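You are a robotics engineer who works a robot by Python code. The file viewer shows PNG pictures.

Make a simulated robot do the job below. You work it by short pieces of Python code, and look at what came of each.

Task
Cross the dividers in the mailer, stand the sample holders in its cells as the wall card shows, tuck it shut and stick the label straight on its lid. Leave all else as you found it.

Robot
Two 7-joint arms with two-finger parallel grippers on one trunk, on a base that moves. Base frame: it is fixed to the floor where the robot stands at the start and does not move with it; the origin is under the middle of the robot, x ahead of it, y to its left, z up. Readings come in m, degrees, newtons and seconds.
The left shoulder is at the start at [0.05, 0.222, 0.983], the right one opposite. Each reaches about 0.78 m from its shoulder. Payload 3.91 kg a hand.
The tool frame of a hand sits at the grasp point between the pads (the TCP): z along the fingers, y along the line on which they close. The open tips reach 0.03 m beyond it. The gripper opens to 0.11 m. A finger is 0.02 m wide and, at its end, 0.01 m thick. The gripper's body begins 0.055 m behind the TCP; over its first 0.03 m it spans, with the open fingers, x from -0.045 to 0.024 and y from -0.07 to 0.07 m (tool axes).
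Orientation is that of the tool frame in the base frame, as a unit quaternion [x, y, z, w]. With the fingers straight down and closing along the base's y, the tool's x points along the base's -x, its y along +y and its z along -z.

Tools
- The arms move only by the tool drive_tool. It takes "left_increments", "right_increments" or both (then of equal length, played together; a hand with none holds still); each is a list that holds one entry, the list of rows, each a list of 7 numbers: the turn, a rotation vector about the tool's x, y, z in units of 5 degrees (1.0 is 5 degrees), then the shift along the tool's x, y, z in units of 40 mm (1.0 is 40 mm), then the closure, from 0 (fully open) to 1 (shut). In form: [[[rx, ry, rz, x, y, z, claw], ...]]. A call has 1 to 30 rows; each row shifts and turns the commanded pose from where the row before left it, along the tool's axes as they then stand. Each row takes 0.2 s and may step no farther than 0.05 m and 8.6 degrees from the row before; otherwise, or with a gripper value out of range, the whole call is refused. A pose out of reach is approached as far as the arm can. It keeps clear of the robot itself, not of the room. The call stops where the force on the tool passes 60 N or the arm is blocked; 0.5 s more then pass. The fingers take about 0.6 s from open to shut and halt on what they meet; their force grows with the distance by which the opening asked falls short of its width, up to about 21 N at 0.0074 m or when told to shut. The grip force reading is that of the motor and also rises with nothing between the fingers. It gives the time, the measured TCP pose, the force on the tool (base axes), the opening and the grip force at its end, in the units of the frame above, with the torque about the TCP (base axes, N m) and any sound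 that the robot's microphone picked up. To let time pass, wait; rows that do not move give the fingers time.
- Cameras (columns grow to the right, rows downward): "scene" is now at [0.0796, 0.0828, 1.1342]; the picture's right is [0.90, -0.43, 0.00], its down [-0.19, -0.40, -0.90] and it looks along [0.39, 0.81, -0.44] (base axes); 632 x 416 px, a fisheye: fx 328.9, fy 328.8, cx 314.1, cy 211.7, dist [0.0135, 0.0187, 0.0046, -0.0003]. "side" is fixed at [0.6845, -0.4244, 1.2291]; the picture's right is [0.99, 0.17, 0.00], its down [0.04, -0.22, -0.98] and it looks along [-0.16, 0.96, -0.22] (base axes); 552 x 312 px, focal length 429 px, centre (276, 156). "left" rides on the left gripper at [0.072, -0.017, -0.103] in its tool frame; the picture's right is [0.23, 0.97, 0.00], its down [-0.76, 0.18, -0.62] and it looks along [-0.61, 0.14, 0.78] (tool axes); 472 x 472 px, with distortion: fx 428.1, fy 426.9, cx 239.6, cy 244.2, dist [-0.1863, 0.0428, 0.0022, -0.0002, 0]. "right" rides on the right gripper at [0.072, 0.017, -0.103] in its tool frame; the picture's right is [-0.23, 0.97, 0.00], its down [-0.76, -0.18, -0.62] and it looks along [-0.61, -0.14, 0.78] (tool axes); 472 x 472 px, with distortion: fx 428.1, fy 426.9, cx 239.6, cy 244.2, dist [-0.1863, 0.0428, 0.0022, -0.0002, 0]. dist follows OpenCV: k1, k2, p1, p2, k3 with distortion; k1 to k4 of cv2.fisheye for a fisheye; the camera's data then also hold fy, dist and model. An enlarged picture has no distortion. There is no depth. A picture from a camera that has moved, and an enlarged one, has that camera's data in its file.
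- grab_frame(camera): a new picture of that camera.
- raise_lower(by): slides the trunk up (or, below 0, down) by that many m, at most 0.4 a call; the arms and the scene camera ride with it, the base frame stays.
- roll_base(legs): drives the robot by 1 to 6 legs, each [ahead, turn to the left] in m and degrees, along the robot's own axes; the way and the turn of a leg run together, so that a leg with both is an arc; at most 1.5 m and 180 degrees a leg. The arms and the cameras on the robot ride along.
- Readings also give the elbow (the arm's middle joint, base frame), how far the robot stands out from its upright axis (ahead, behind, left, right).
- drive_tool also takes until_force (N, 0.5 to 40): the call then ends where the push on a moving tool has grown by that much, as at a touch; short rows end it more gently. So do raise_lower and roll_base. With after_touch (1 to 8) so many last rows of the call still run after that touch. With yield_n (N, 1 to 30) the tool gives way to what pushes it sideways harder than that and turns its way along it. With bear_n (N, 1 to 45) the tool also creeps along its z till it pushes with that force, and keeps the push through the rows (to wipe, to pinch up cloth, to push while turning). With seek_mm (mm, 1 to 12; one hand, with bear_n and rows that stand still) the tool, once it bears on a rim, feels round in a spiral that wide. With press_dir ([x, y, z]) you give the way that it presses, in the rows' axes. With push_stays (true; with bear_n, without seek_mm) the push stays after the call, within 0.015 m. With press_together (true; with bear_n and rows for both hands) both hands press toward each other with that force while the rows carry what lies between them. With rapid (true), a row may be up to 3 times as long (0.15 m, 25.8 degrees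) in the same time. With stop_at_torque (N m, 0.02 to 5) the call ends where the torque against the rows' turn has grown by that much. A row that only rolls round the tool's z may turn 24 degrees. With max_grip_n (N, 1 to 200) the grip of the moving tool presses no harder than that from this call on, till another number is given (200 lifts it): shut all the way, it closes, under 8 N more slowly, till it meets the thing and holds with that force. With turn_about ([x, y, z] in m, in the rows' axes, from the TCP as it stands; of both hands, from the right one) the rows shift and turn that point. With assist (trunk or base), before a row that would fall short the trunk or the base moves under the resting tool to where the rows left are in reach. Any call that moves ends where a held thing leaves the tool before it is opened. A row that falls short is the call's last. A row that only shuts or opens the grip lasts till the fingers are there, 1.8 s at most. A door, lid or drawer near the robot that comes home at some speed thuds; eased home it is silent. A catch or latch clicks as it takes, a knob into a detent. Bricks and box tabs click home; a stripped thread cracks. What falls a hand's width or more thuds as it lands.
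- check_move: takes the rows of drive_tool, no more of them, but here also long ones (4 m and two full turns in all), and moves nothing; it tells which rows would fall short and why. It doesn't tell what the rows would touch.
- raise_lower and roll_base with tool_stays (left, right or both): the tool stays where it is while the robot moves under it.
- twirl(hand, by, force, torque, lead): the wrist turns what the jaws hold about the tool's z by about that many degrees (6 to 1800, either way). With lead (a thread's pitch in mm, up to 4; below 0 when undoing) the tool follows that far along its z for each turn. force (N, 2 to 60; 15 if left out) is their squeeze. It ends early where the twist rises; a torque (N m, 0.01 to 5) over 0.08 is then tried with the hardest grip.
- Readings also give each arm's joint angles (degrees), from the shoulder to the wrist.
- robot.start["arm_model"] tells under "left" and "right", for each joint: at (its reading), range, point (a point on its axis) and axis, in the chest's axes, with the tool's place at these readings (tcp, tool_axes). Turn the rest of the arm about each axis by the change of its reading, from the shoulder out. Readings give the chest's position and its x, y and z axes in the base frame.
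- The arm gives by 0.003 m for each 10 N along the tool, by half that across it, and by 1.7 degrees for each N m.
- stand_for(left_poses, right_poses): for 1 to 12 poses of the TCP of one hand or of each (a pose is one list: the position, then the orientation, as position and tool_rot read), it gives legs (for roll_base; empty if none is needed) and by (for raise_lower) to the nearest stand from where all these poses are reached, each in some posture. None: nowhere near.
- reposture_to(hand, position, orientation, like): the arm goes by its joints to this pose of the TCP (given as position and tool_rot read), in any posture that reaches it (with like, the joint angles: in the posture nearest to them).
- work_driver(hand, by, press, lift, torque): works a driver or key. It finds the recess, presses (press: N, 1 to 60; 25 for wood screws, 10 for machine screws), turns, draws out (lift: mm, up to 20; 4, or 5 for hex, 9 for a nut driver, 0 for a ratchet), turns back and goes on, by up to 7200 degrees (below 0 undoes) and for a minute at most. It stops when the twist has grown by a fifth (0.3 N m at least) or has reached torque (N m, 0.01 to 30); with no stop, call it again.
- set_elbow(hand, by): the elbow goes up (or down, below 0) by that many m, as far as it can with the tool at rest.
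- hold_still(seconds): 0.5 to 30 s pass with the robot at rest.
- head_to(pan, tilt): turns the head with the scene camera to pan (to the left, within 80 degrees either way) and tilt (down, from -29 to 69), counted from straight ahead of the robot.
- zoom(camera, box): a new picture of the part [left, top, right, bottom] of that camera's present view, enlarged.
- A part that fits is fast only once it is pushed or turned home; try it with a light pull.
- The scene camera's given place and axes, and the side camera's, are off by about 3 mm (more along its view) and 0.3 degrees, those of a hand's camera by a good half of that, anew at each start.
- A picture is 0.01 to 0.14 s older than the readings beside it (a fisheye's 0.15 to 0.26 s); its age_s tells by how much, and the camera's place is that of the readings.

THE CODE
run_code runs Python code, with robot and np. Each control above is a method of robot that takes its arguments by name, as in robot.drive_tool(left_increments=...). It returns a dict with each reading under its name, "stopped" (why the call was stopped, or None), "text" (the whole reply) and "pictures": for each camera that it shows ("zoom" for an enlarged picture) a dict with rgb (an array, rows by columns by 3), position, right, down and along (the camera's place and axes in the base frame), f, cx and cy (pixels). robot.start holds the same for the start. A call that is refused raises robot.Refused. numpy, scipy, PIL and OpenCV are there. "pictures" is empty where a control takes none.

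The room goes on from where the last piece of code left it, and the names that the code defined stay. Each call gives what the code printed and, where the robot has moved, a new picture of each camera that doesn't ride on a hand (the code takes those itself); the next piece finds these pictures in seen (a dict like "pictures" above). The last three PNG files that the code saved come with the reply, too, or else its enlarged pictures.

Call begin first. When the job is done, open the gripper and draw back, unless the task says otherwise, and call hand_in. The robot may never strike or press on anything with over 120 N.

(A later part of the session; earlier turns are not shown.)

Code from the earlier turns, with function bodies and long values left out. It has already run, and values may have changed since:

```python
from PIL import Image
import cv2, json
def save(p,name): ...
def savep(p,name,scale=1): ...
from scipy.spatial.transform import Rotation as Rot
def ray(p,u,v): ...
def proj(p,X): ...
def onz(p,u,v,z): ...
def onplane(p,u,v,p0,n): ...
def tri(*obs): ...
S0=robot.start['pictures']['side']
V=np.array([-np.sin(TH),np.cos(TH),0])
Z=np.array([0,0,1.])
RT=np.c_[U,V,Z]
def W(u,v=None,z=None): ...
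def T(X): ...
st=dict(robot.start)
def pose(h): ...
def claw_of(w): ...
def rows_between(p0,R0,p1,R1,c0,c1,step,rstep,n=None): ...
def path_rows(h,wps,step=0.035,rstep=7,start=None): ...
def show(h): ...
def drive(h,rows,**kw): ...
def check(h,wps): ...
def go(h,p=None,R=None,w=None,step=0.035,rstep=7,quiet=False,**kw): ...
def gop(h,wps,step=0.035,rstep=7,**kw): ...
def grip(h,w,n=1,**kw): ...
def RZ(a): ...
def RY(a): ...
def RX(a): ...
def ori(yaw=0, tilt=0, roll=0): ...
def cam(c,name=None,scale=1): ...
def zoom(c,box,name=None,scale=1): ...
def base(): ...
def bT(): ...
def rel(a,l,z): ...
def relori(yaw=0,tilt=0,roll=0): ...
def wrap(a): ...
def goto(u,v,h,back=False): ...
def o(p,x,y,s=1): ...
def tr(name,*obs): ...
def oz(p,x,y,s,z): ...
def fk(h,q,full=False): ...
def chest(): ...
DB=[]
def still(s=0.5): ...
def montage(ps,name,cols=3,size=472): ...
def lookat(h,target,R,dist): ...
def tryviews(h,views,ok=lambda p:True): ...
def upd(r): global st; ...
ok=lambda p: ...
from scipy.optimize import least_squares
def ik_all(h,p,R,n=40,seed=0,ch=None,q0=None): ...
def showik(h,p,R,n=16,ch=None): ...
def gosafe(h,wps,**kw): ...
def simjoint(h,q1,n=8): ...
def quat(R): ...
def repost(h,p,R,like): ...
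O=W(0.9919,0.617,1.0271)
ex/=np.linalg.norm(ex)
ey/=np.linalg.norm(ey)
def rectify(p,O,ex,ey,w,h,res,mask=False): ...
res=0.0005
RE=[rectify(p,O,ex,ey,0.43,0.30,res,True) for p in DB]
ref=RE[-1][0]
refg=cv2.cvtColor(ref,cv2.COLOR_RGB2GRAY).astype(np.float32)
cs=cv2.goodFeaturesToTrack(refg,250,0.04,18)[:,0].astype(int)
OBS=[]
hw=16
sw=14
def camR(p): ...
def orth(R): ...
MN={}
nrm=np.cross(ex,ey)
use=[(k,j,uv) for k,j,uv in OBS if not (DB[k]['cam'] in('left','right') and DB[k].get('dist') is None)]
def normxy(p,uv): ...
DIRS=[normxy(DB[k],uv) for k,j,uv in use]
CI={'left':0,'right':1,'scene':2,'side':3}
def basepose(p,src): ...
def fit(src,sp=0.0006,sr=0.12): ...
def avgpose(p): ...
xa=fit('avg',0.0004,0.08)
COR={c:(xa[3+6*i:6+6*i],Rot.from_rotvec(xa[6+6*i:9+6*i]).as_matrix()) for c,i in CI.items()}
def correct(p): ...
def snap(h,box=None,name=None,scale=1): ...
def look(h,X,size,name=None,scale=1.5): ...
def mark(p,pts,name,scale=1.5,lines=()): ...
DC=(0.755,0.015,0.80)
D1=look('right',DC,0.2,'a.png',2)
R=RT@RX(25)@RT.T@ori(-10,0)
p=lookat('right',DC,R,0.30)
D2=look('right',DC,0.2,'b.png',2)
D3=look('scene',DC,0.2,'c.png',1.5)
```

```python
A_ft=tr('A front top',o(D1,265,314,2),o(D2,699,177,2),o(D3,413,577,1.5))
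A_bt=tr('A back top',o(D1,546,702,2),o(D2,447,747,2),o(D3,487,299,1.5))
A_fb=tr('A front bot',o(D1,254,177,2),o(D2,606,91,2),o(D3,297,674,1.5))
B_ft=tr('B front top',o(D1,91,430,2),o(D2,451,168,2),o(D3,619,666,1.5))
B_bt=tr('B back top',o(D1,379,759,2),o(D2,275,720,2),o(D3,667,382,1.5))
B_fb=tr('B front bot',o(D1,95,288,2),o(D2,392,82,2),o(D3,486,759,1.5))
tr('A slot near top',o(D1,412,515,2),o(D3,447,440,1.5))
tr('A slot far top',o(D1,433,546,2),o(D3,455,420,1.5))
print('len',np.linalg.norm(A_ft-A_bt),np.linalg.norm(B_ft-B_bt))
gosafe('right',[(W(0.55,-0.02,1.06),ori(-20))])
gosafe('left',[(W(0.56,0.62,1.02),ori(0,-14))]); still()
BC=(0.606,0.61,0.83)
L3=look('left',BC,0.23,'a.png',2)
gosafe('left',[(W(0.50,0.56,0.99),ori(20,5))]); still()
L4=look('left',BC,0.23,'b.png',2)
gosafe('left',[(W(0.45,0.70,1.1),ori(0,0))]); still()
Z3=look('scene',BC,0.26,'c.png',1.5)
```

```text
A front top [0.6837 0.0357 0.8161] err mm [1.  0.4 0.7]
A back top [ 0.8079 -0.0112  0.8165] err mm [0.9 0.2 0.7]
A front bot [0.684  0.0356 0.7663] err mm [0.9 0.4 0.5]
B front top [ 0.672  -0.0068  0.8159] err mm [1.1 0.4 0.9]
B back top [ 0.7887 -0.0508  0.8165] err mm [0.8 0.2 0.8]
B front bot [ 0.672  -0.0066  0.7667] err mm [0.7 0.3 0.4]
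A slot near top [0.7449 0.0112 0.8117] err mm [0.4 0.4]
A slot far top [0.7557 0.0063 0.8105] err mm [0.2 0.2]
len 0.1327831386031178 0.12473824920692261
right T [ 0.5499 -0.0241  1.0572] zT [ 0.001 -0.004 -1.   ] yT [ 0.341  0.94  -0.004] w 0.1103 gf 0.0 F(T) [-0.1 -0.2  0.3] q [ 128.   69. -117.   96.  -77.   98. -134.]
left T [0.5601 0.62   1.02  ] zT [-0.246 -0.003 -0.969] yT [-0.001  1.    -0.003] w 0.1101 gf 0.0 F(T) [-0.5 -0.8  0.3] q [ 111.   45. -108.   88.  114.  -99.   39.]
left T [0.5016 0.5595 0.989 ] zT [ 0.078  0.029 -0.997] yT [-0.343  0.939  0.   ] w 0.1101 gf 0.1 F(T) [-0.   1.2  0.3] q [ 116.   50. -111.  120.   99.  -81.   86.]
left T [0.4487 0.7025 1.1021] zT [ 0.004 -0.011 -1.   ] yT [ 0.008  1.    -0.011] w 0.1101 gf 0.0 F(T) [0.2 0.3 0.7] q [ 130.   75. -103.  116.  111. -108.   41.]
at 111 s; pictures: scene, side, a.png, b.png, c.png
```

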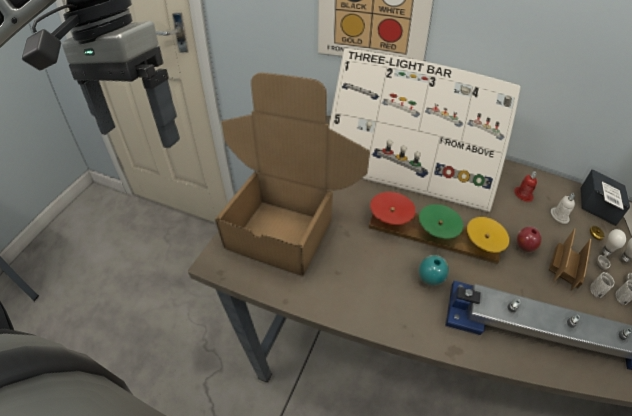

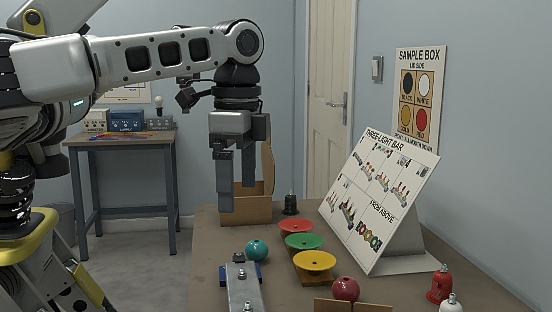

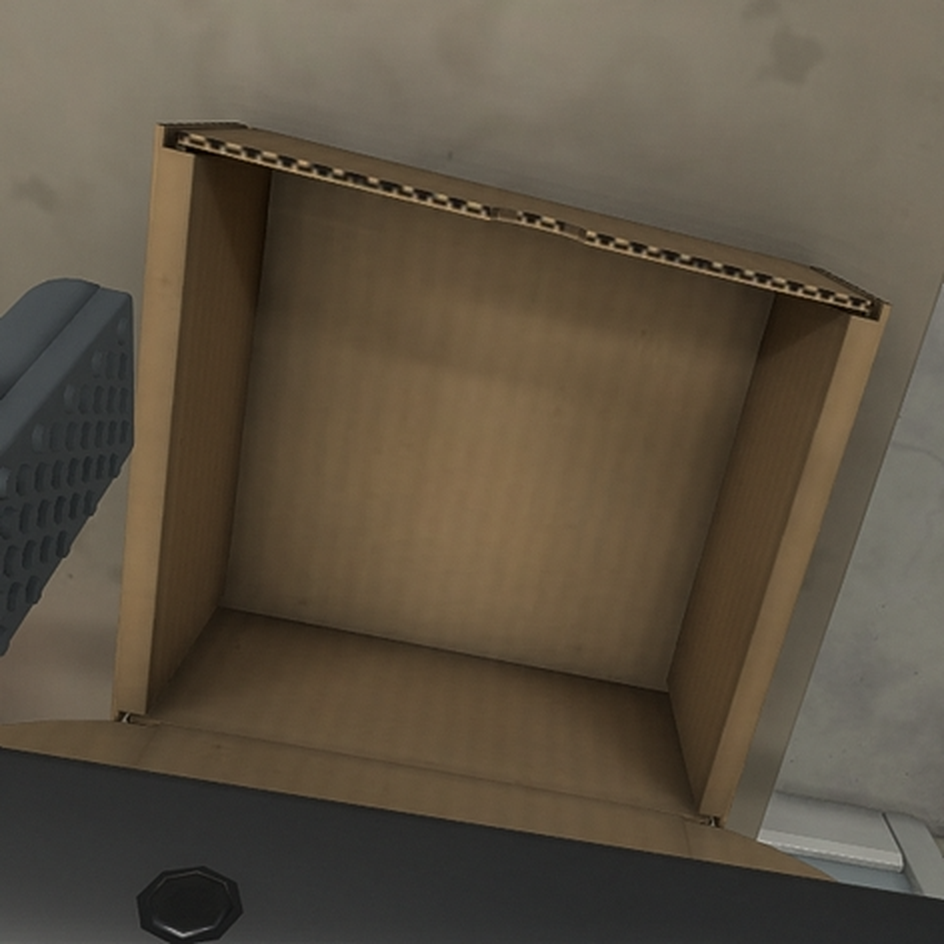

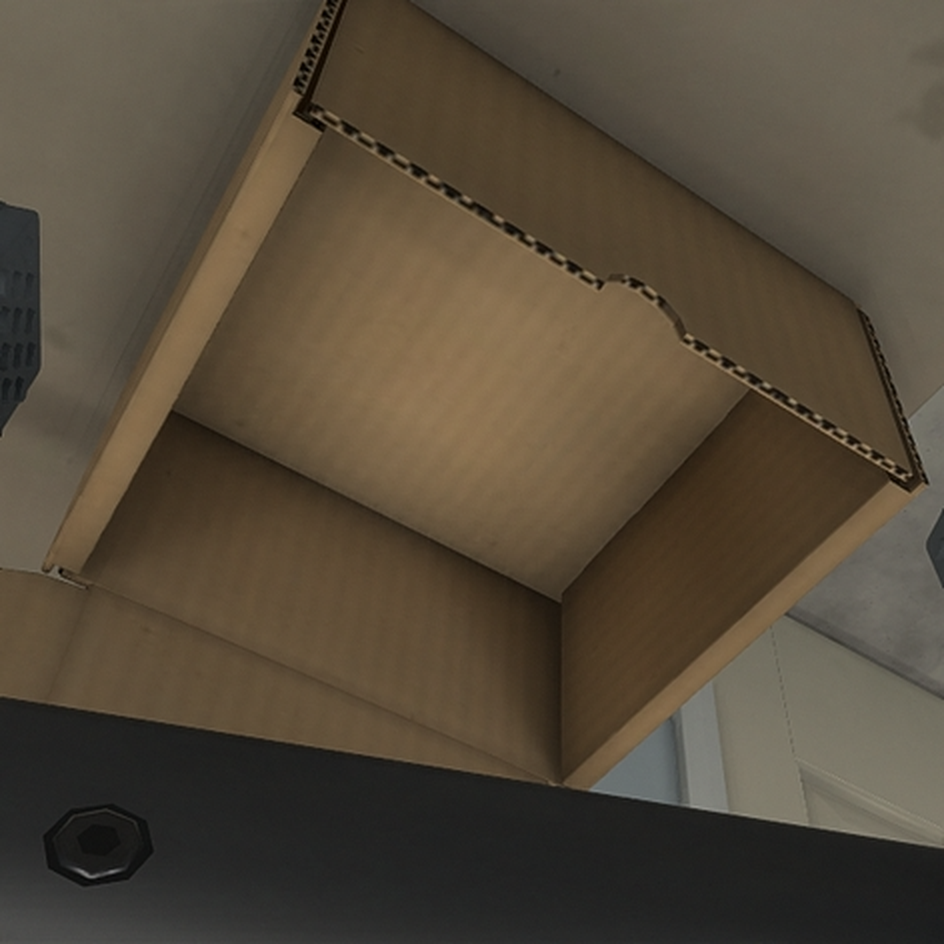

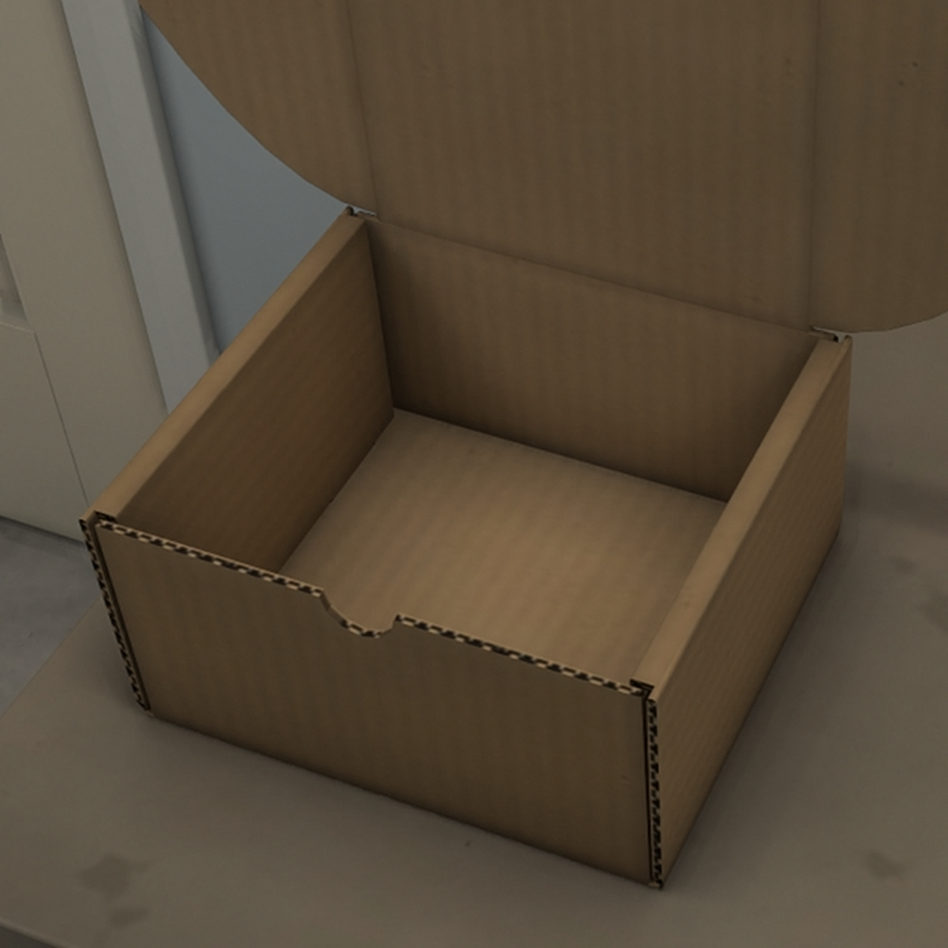

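```python
tr('FRo',o(L3,157,124,2),o(L4,292,92,2),o(Z3,660,701,1.5))
tr('FLo',o(L3,890,305,2),o(L4,929,485,2),o(Z3,80,520,1.5))
tr('FRi',o(L3,195,155,2),o(L4,322,133,2),o(Z3,632,680,1.5))
tr('FLi',o(L3,850,315,2),o(L4,889,482,2),o(Z3,116,515,1.5))
tr('BLfloor',o(L3,667,692,2),o(L4,561,601,2),o(Z3,394,407,1.5))
tr('BLi',o(L3,698,816,2),o(L4,562,780,2),o(Z3,365,220,1.5))
tr('BRi',o(L3,146,713,2),o(L4,83,572,2),o(Z3,818,338,1.5))
tr('notch R',o(L3,494,214,2),o(L4,601,287,2),o(Z3,399,618,1.5))
tr('notch L',o(L3,585,236,2),o(L4,686,339,2),o(Z3,322,591,1.5))
print(oz(L3,219,606,2,0.765))
```

```text
FRo [0.5354 0.5258 0.8436] err mm [1.1 1.1 1.8]
FLo [0.5355 0.6947 0.8453] err mm [0.3 0.9 1.2]
FRi [0.5394 0.5345 0.8436] err mm [0.6 0.8 1.2]
FLi [0.5397 0.6858 0.8462] err mm [0.4 0.6 1. ]
BLfloor [0.68   0.6859 0.7632] err mm [0.4 1.1 0.8]
BLi [0.6816 0.6871 0.842 ] err mm [0.  0.9 0.9]
BRi [0.6783 0.5342 0.844 ] err mm [0.3 1.1 1. ]
notch R [0.5372 0.5999 0.8423] err mm [1.1 0.7 1.6]
notch L [0.5364 0.6215 0.845 ] err mm [0.3 1.1 1.4]
[0.6786 0.5347 0.765 ]
at 111 s; pictures: none, as the robot has not moved
```

```python
sp=snap('side',[0,150,200,312],'a.png',1.5)
for px in [(58,215),(55,228),(78,262),(100,295),(108,311)]:
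    print(px,T(onplane(S0,*px,W(0,0.22,0),V)))
def carry(h,z=1.13,a=0.33,l=0.27):
    return gosafe(h,[(rel(a,l if h=='left' else -l,z),relori())])
carry('left'); carry('right')
print(st['left_elbow'],st['right_elbow'])
```

```text
(58, 215) [0.2188 0.22   0.9355]
(55, 228) [0.2106 0.22   0.9092]
(78, 262) [0.2458 0.22   0.8344]
(100, 295) [0.2811 0.22   0.7581]
(108, 311) [0.2937 0.22   0.7201]
left T [0.4416 0.6376 1.1294] zT [-0.003  0.007 -1.   ] yT [-0.03   1.     0.007] w 0.1101 gf 0.2 F(T) [ 0.1 -0.6  0.5] q [ 134.   64. -102.  118.  120. -106.   55.]
right T [0.4568 0.0998 1.1304] zT [ 0.001  0.006 -1.   ] yT [-0.024  1.     0.006] w 0.1103 gf 0.0 F(T) [0.2 0.3 0.2] q [ 139.   64. -107.  117.  -59.  104. -126.]
[-0.0236, 0.8866, 1.229] [0.3088, -0.0214, 1.239]
at 113 s; pictures: scene, side, a.png
```

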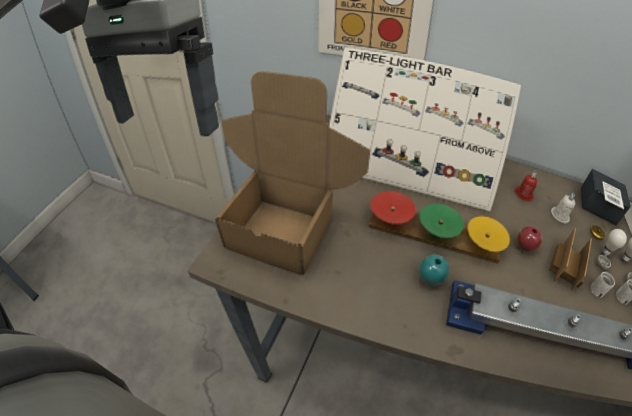

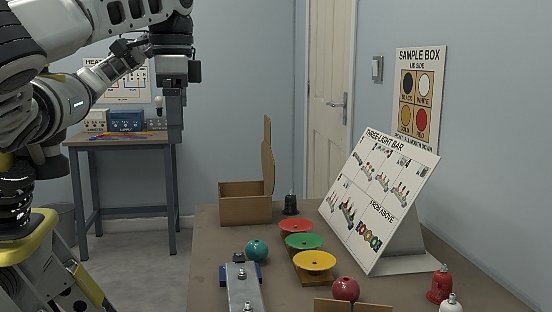

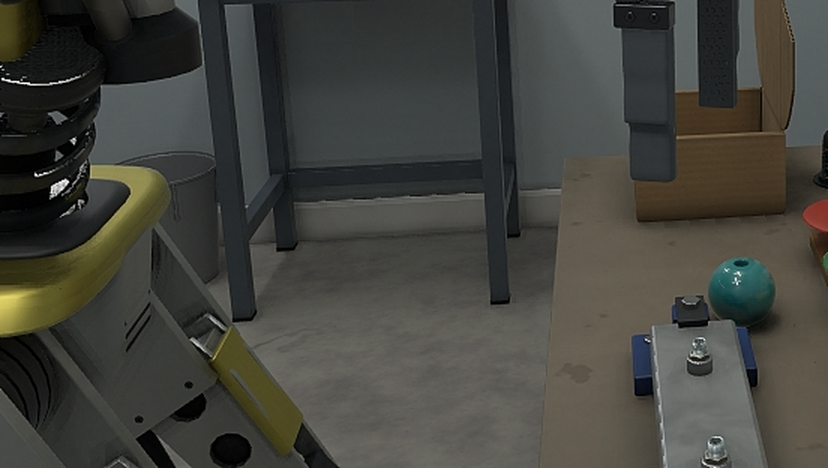

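```python
goto(0.10,0.0,0)
for i in range(3):
    t=st['t']; upd(robot.roll_base(legs=[[0.045,0]])); print('dt',round(st['t']-t,2)); base()
upd(robot.head_to(pan=0,tilt=38))
```

```text
legs [[0.0, -94.684], [0.359, 0.0], [0.0, 93.084]] took 10.2
base T [0.1173 0.0072] hd 3.6999999999999993 chest z 1.1311 out [0.377, 0.293, 0.548, 0.549]
dt 1.2
base T [0.1643 0.0086] hd 3.3999999999999986 chest z 1.1318 out [0.377, 0.293, 0.548, 0.548]
dt 1.1
base T [0.2069 0.0134] hd 3.3999999999999986 chest z 1.1325 out [0.378, 0.293, 0.548, 0.548]
dt 1.2
base T [0.2555 0.0086] hd 3.6000000000000014 chest z 1.1309 out [0.377, 0.293, 0.548, 0.548]
at 128 s; pictures: scene, side
```

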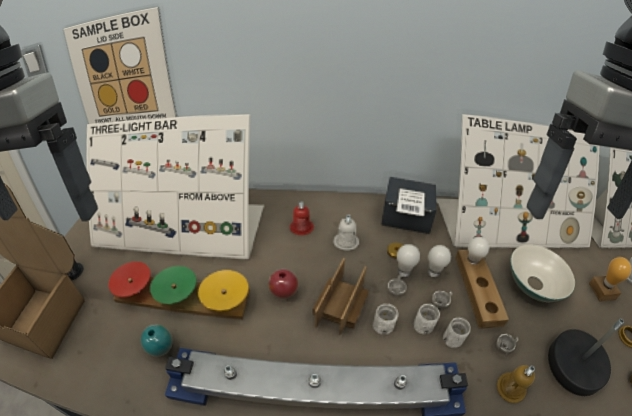

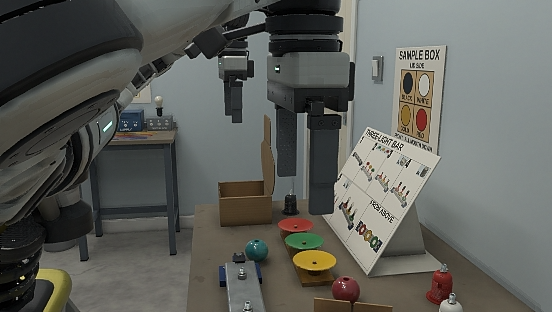

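```python
still()
D4=look('scene',DC,0.2)
mark(D4,[A_ft,A_bt,A_fb,B_ft,B_bt,B_fb],'a.png',1.5)
LB1=look('scene',(0.98,-0.16,0.83),0.2,'b.png',1.5)
H1=look('scene',(0.94,0.035,0.80),0.22,'c.png',1.5)
```

```text
at 128 s; pictures: scene, side, a.png, b.png, c.png
```

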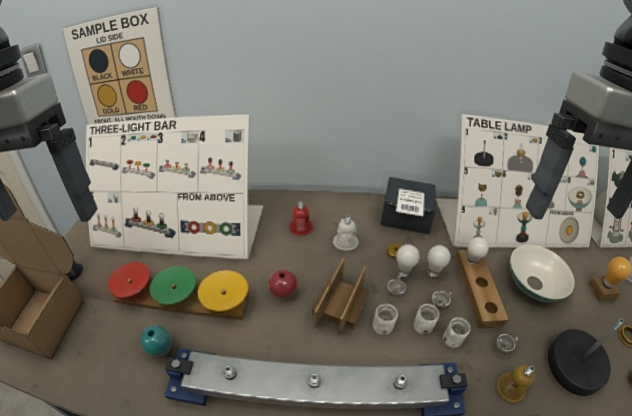

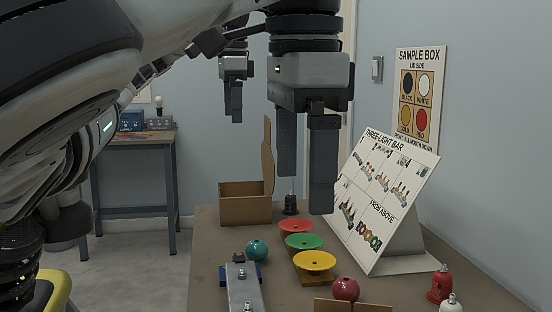

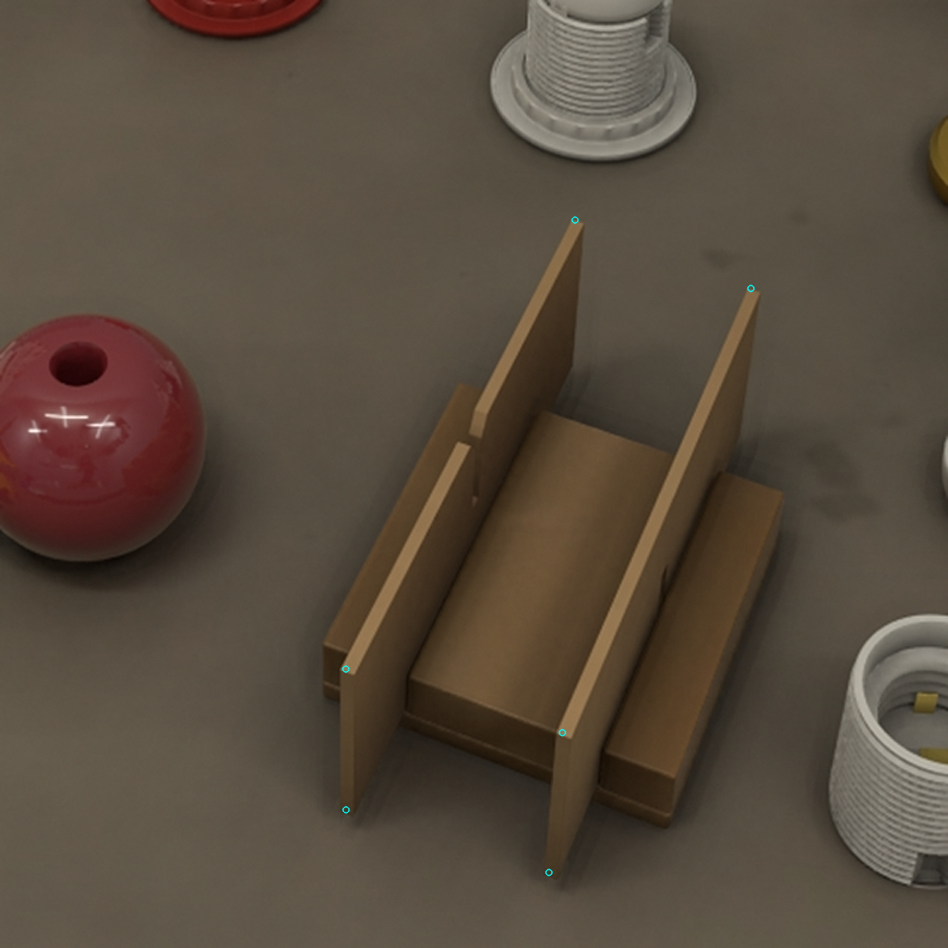

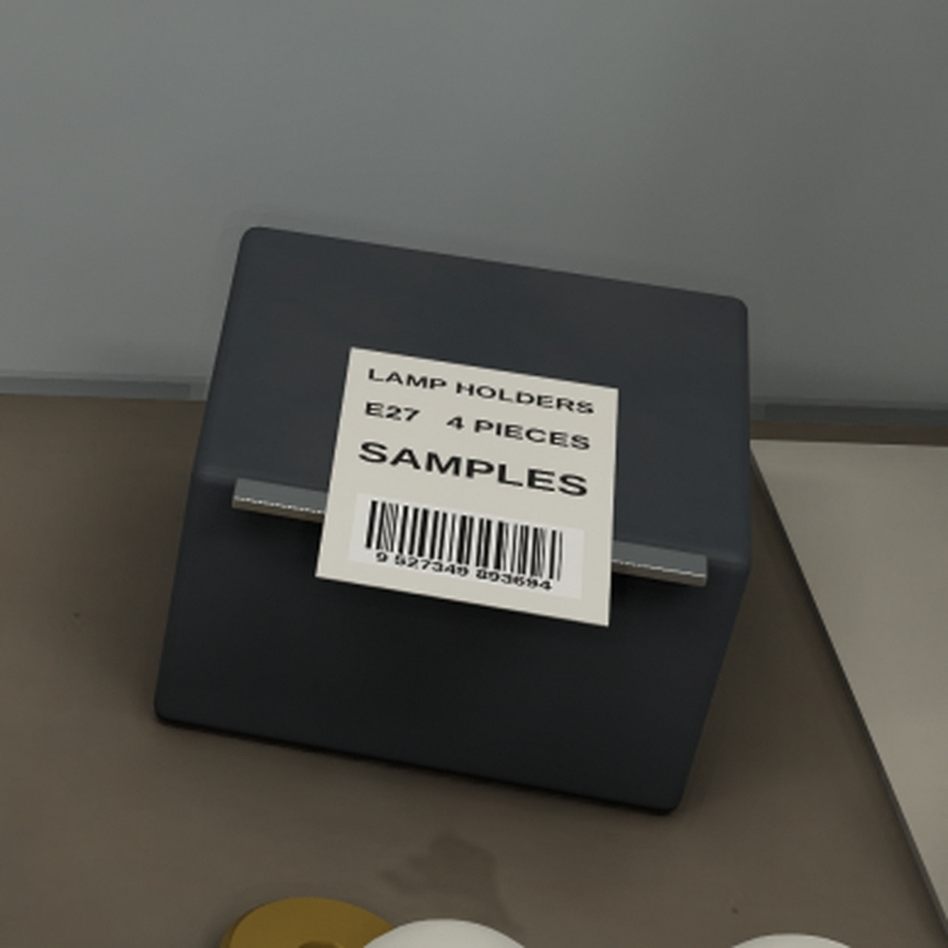

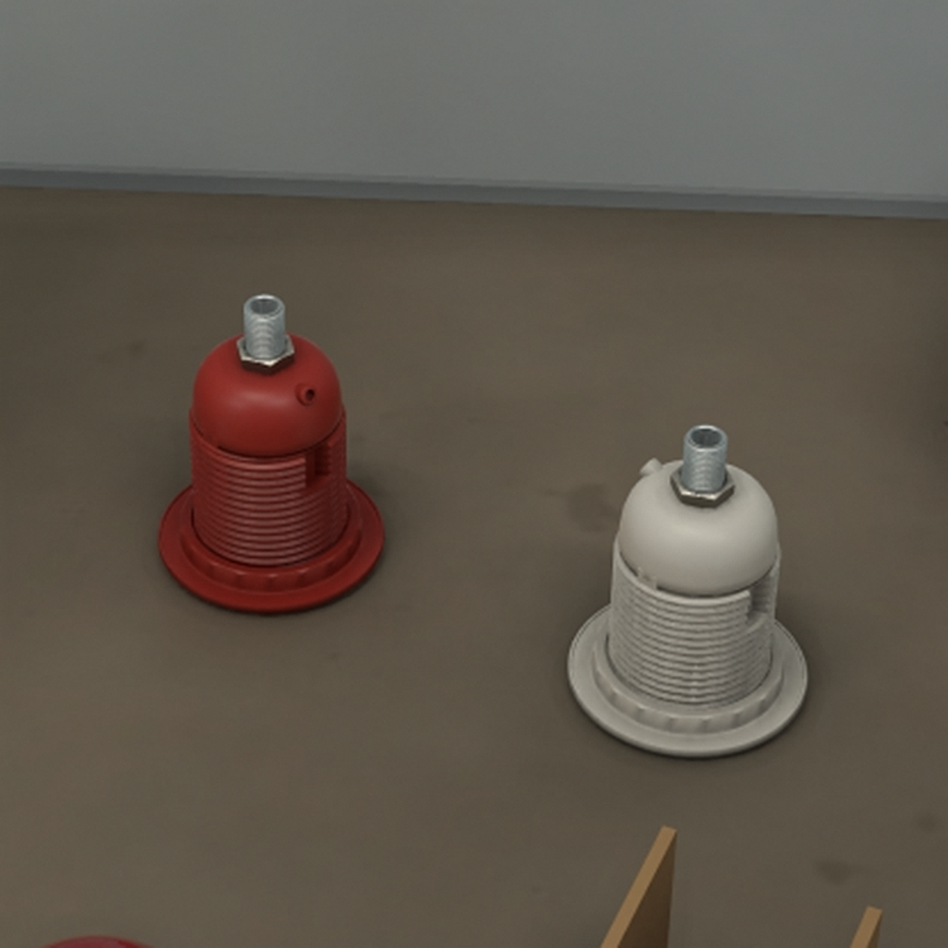

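```python
def est(h):
    return snap(h)['avg']
def gorel(h,p,R=None,w=None,step=0.035,rstep=7,start=None,quiet=False,**kw):
    s=est(h) if start is None else start
    rows,c=path_rows(h,[(p,R,None if w is None else claw_of(w))],step,rstep,start=s)
    r=drive(h,rows,**kw)
    if not quiet: show(h)
    return r
def fine(h,p,R,n=2,tol=0.0006):
    for i in range(n+1):
        still(); pe,Re=est(h); e=p-pe; er=np.degrees(Rot.from_matrix(R@Re.T).as_rotvec())
        if i==n or (np.linalg.norm(e)<tol and np.linalg.norm(er)<0.25): break
        gorel(h,p,R,start=(pe,Re),quiet=True)
    print('fine err mm',(T(e)*1000).round(1),'deg',T(er).round(2))
Ac=(A_ft+A_bt)/2; yawA=np.degrees(np.arctan2(*(A_bt-A_ft)[[1,0]])); print(Ac,yawA)
RA=ori(yawA)
gosafe('left',[(W(0.66,0.12,1.02),ori(-10),claw_of(0.024)),(W(Ac[0],Ac[1],0.875),RA)])
fine('left',W(Ac[0],Ac[1],0.875),RA)
p=snap('left'); 
tp,tR=p['avg']
ln=[(T(tp+tR@np.array([x,0,0.0587])),T(tp+tR@np.array([x+0.02,0,0.0587]))) for x in(-0.07,-0.01,0.05)]
mark(p,[A_ft,A_bt,B_ft,B_bt],'a.png',2,ln)
look('scene',Ac+[0,0,0.02],0.2,'b.png')
```

```text
[0.7458 0.0122 0.8163] -20.685673930394017
left T [0.7447 0.012  0.8777] zT [-0.001  0.004 -1.   ] yT [0.348 0.937 0.004] w 0.0241 gf 0.2 F(T) [-0.2  0.5  0.5] q [  94.    0. -110.   65.  102.  -74.   39.]
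fine err mm [-0.4 -0.5  1.1] deg [0.34 0.13 0.22]
at 134 s; pictures: scene, side, a.png, b.png
```

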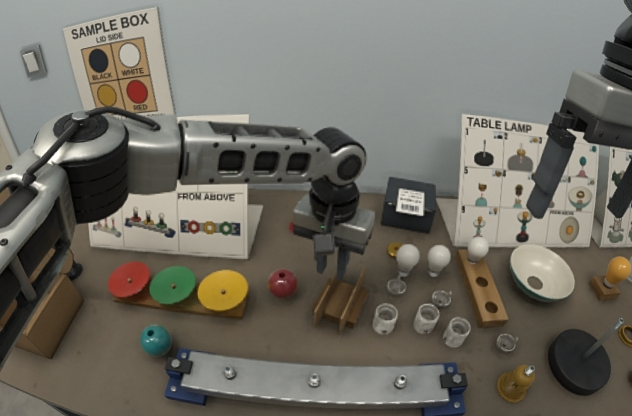

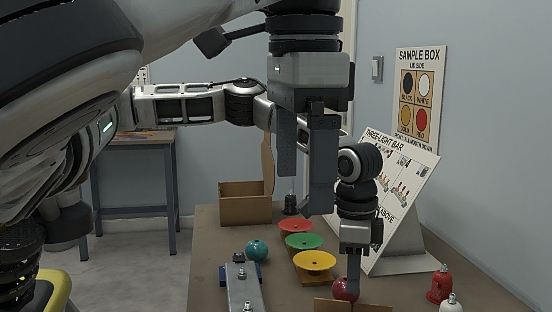

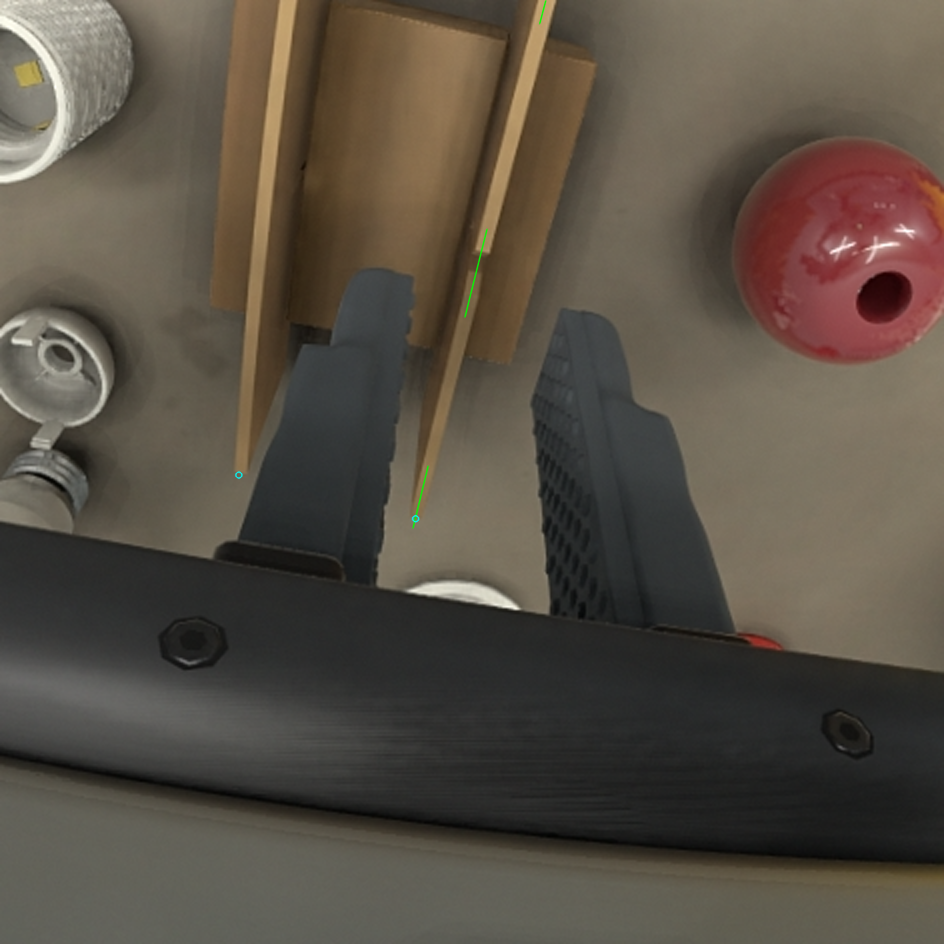

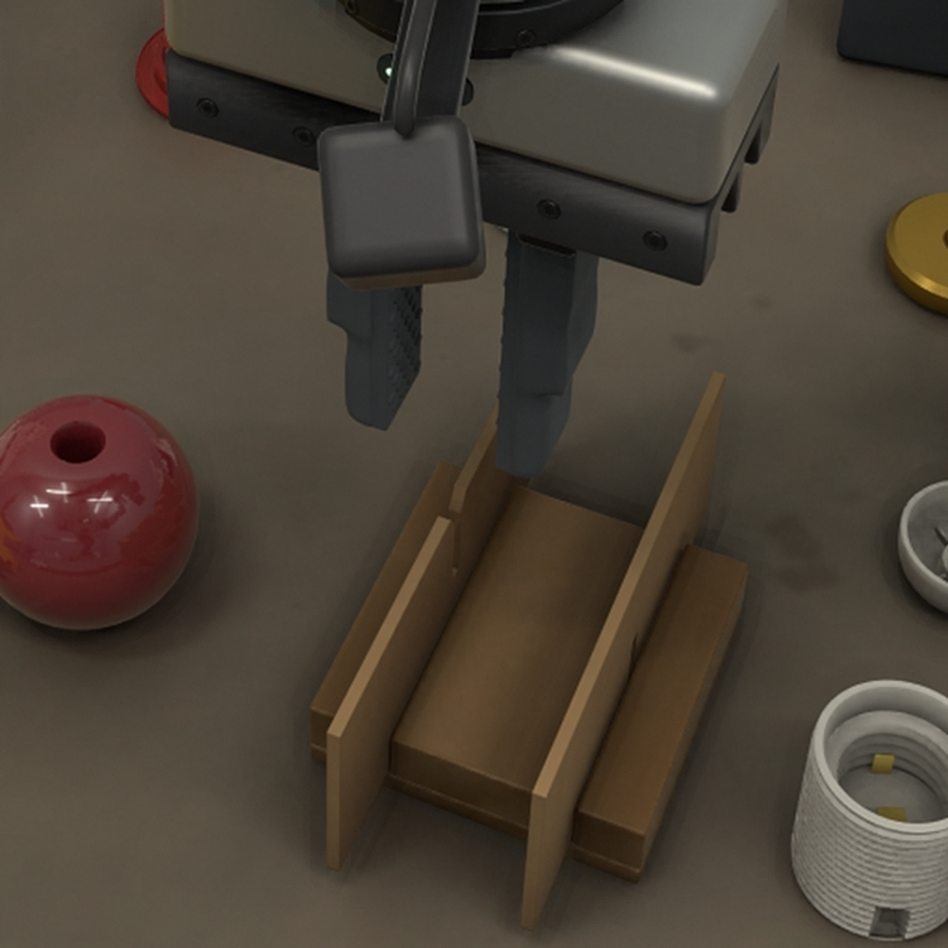

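```python
gorel('left',W(Ac[0],Ac[1]+0.0003,0.827),RA,step=0.015,until_force=5)
still(); print(T(est('left')[0]))
grip('left',0.008); grip('left',0.0,2); still()
gA=est('left'); print(T(gA[0]),st['left_mean force'])
pA0=snap('left',None,'a.png',1.5)
gorel('left',gA[0]+[0,0,0.012],gA[1],step=0.006,until_force=6); still(); print(st['left_mean force'])
gorel('left',gA[0]+[0,0,0.09],gA[1],step=0.02); still(); print(st['left_mean force'])
pA1=snap('left',None,'b.png',1.5)
sA1=look('scene',Ac+[0,0,0.06],0.2,'c.png')
```

```text
left T [0.7454 0.014  0.8258] zT [ 0.003  0.001 -1.   ] yT [0.358 0.934 0.002] w 0.0241 gf 0.0 F(T) [-0.2  0.2  0.3] q [  88.   -1. -112.   62.   98.  -70.   38.]
[0.745  0.0138 0.8255]
left T [0.7456 0.0141 0.8258] zT [-0.008  0.001 -1.   ] yT [ 0.354  0.935 -0.002] w 0.0078 gf 0.1 F(T) [ 0.5 -0.1  0.2] q [  88.   -1. -112.   62.   99.  -70.   37.]
left T [0.7456 0.014  0.8257] zT [-0.008  0.001 -1.   ] yT [ 0.354  0.935 -0.002] w 0.0022 gf 20.8 F(T) [-0.4  0.  -0.8] q [  88.   -1. -112.   62.   99.  -70.   37.]
[0.7452 0.0137 0.8257] [0.0, 0.0, 0.13]
left T [0.7444 0.0123 0.8387] zT [-0.006  0.    -1.   ] yT [ 0.354  0.935 -0.002] w 0.0022 gf 21.8 F(T) [-0.2  0.5 -0.2] q [  89.   -1. -111.   63.   99.  -72.   38.]
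[-0.09, -0.01, -0.2]
left T [0.7451 0.0158 0.915 ] zT [-0.008  0.003 -1.   ] yT [ 0.354  0.935 -0.   ] w 0.0022 gf 21.2 F(T) [0.5 0.  0.2] q [  98.    2. -108.   67.  104.  -78.   38.]
[0.14, -0.08, -0.03]
at 142 s; pictures: scene, side, a.png, b.png, c.png
```

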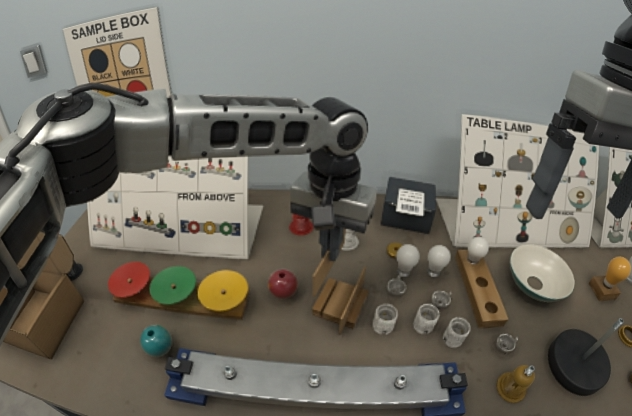

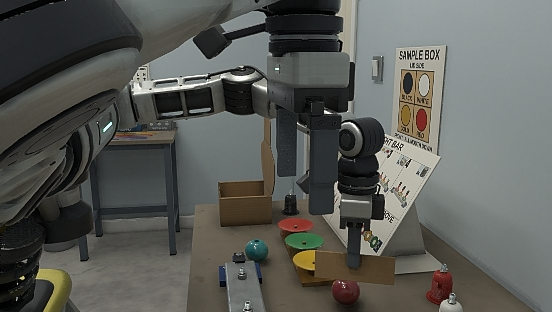

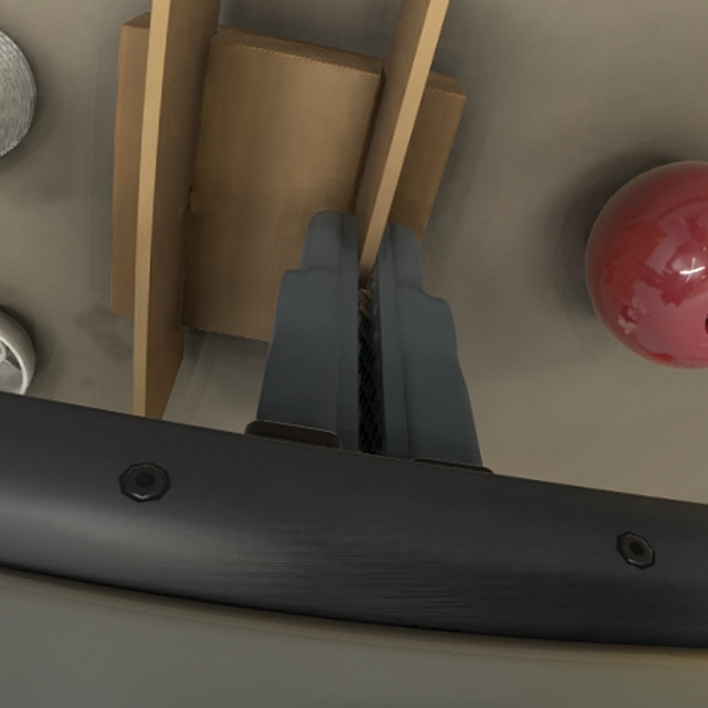

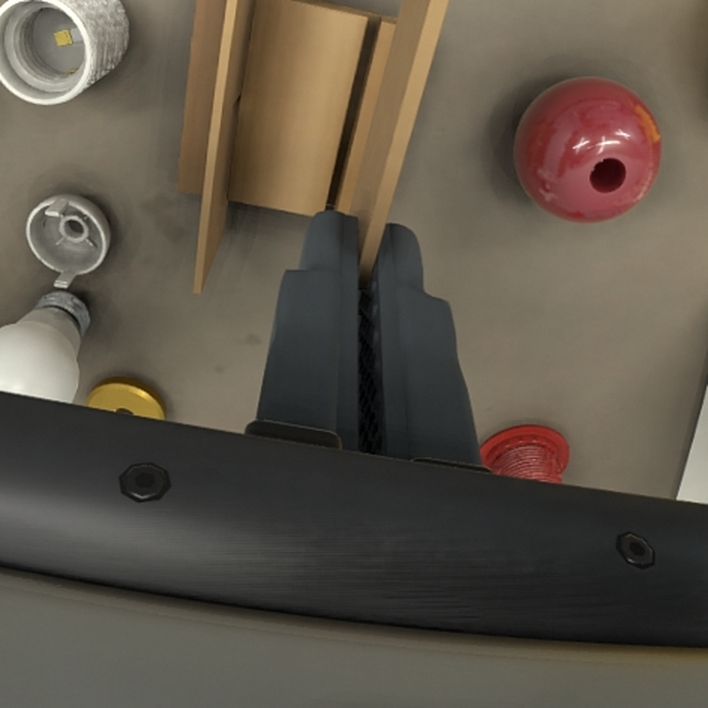

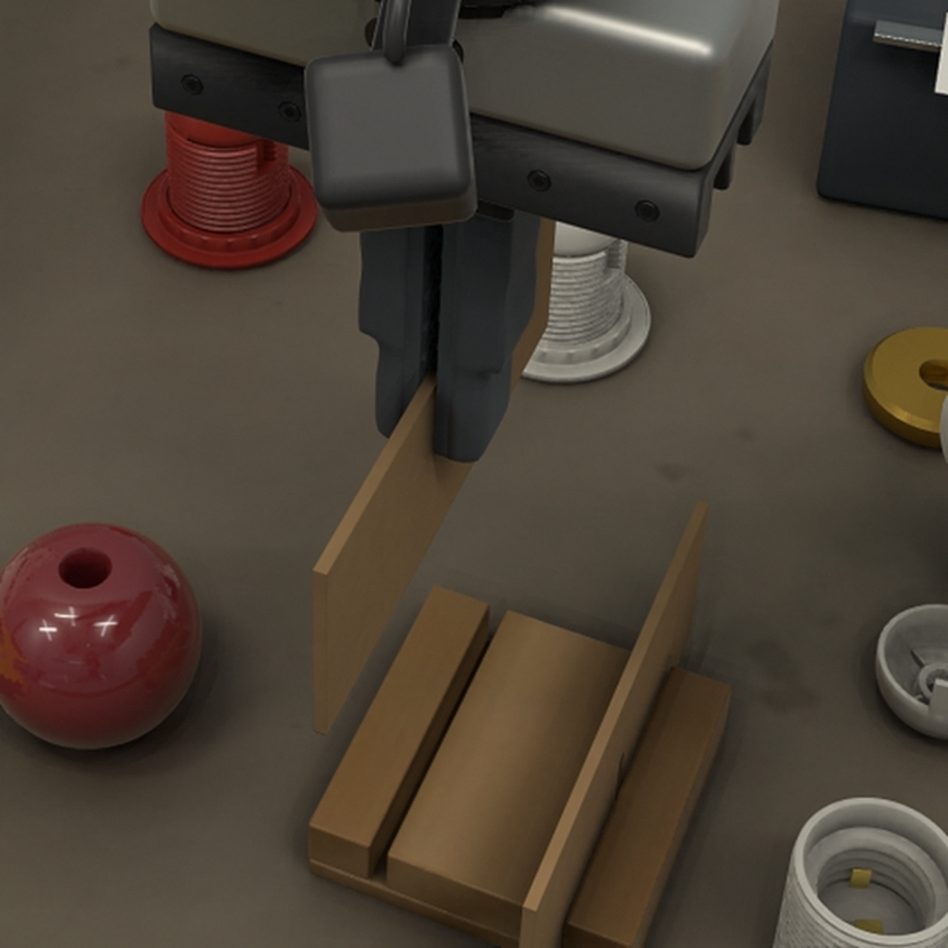

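```python
gosafe('left',[(W(0.70,0.08,1.05),ori(-15)),(rel(0.33,0.27,1.13),relori())])
Bc=(B_ft+B_bt)/2; dB=(B_bt-B_ft); dB[2]=0; dB/=np.linalg.norm(dB); yawB=np.degrees(np.arctan2(dB[1],dB[0]))
RB=ori(yawB,15)
tipB=W(Bc+0.025*dB+[0,0,-0.018]); pB=tipB-0.03*RB[:,2]
gosafe('right',[(W(0.66,-0.10,1.0),ori(-15,10),claw_of(0.024)),(pB+[0,0,0.045],RB)])
fine('right',pB+[0,0,0.045],RB,1)
p=snap('right'); tp,tR=p['avg']
def plane_line(p,z,xs=(-0.07,-0.01,0.05)):
    tp,tR=p['avg']; out=[]
    d=np.cross(tR[:,1],Z); d/=np.linalg.norm(d); up=np.cross(d,tR[:,1]); c=tp+up*(z-tp[2])/up[2]
    return [(T(c+d*x),T(c+d*(x+0.02))) for x in xs]
mark(p,[B_ft,B_bt,Bc],'a.png',2,plane_line(p,0.8163))
look('scene',Bc+[0,0,0.02],0.2,'b.png')
```

```text
left T [0.5691 0.2961 1.1306] zT [ 0.004 -0.001 -1.   ] yT [-0.061  0.998 -0.001] w 0.0022 gf 20.9 F(T) [ 0.3  0.8 -0.1] q [ 132.   64. -100.  117.  119. -106.   56.]
right T [ 0.7463 -0.0337  0.8711] zT [ 0.239 -0.092 -0.967] yT [ 0.351  0.937 -0.003] w 0.0239 gf 0.1 F(T) [-0.4 -0.9 -0.4] q [ 102.   17. -121.   92.  -94.   65.  -80.]
fine err mm [-0.   0.1 -1.2] deg [-0.11  0.18  0.23]
at 149 s; pictures: scene, side, a.png, b.png
```

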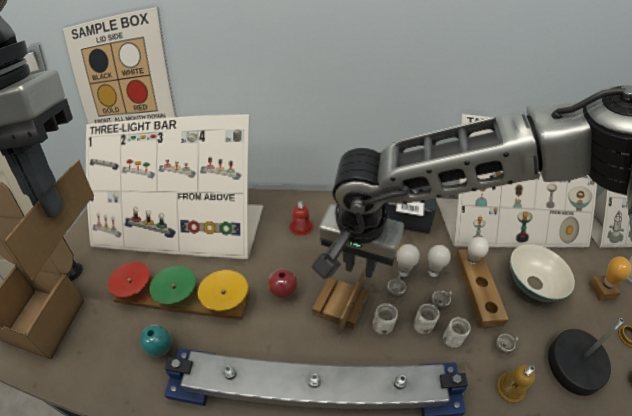

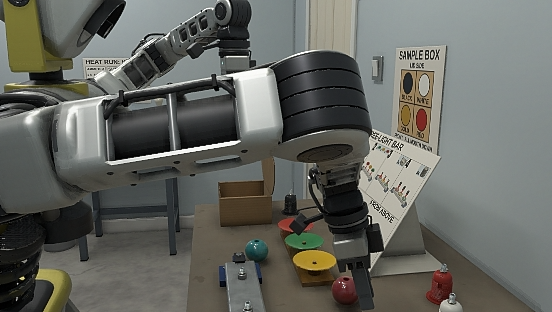

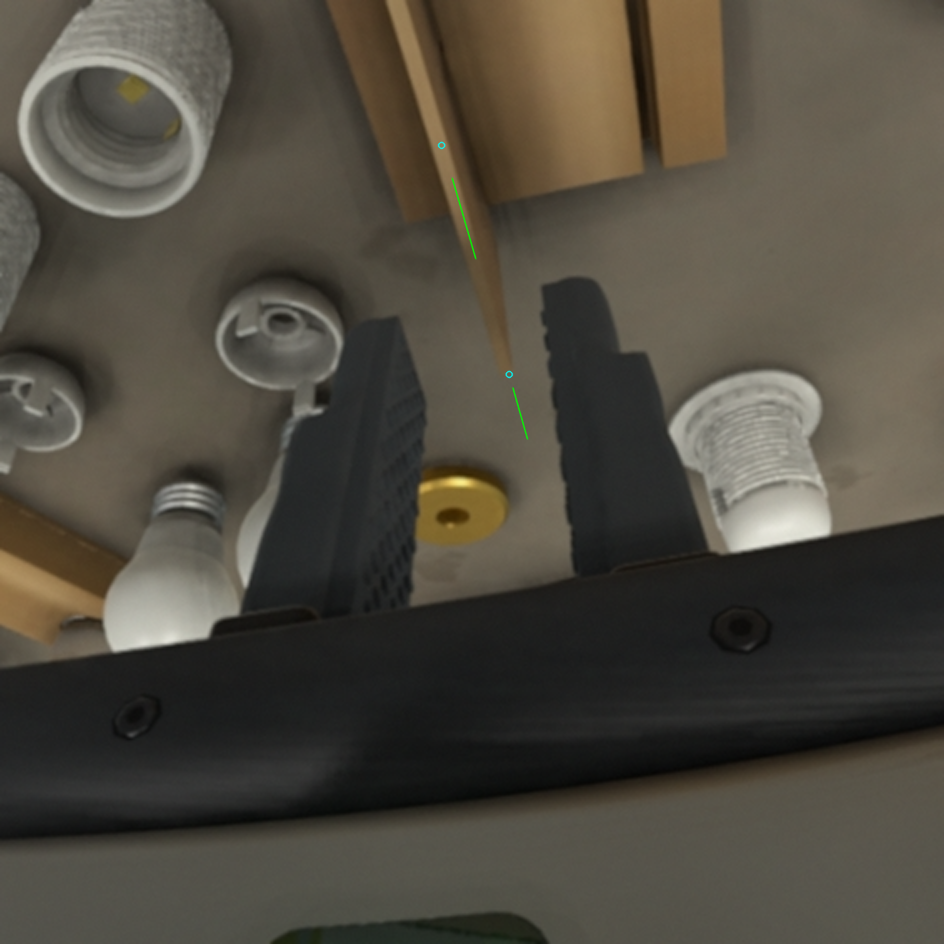

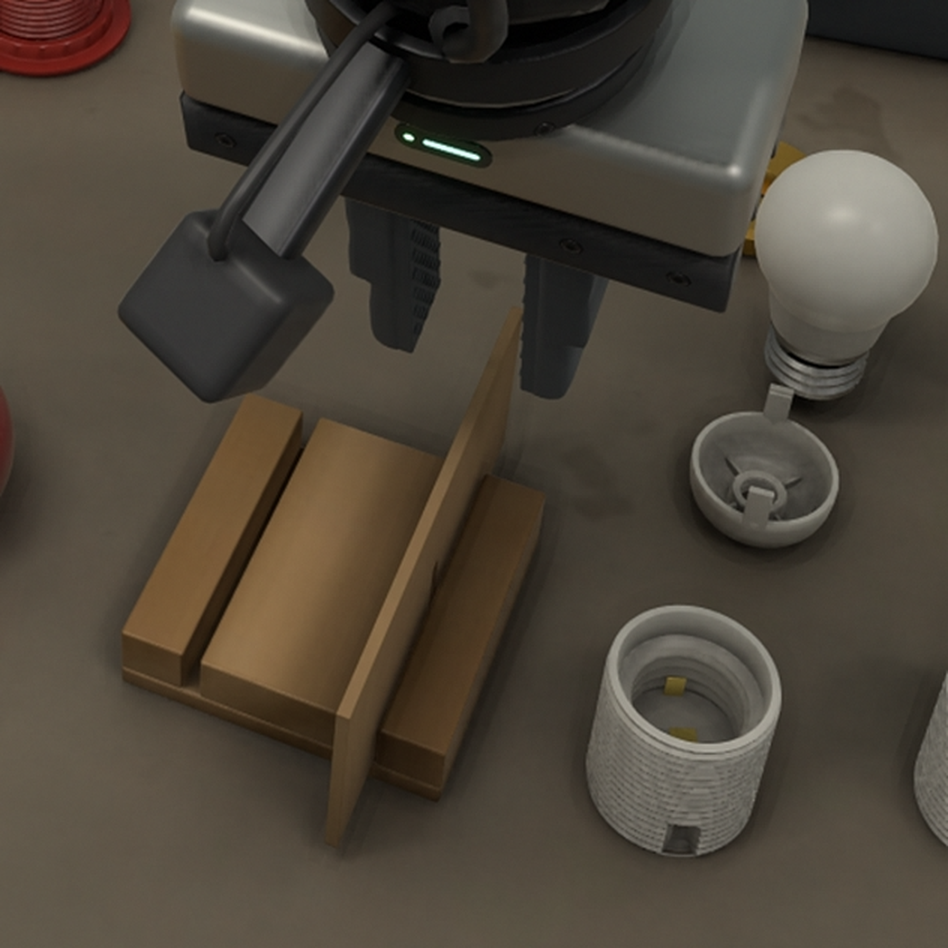

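```python
gorel('right',pB,RB,step=0.015,until_force=5)
fine('right',pB,RB,1,0.001)
grip('right',0.008); grip('right',0.0,2); still()
gB=est('right'); print(T(gB[0]),st['right_mean force'])
gorel('right',gB[0]+[0,0,0.012],gB[1],step=0.006,until_force=6); still(); print(st['right_mean force'])
gorel('right',gB[0]+[0,0,0.10],gB[1],step=0.02); still(); print(st['right_mean force'])
pB1=snap('right',None,'b.png',1.5)
sB1=look('scene',Bc+[0,0,0.08],0.2,'c.png')
```

```text
right T [ 0.7433 -0.0345  0.8278] zT [ 0.245 -0.091 -0.965] yT [0.356 0.935 0.002] w 0.0239 gf 0.1 F(T) [-1.   0.5  0.6] q [  98.   15. -124.   90.  -98.   60.  -77.]
fine err mm [-0.1 -0.6  0.1] deg [ 0.5  -0.27 -0.39]
right T [ 0.747  -0.0335  0.8266] zT [ 0.239 -0.098 -0.966] yT [ 0.346  0.938 -0.009] w 0.0079 gf 0.1 F(T) [-0.2  0.6  0.1] q [  98.   15. -124.   89.  -98.   61.  -78.]
right T [ 0.747  -0.0334  0.8267] zT [ 0.239 -0.098 -0.966] yT [ 0.346  0.938 -0.009] w 0.002 gf 21.3 F(T) [0.2 0.  0.9] q [  98.   15. -124.   89.  -98.   61.  -78.]
[ 0.7465 -0.0342  0.8272] [0.16, 0.27, 0.44]
right T [ 0.7481 -0.0361  0.8387] zT [ 0.238 -0.1   -0.966] yT [ 0.346  0.938 -0.011] w 0.002 gf 20.8 F(T) [-0.1  0.8  0. ] q [  99.   15. -123.   90.  -97.   62.  -79.]
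[0.1, 0.34, -0.27]
right T [ 0.7463 -0.0351  0.9292] zT [ 0.239 -0.098 -0.966] yT [ 0.346  0.938 -0.009] w 0.002 gf 21.0 F(T) [-0.7 -0.4 -0.2] q [ 108.   19. -117.   94.  -89.   70.  -83.]
[0.05, -0.23, -0.13]
at 158 s; pictures: scene, side, b.png, c.png
```

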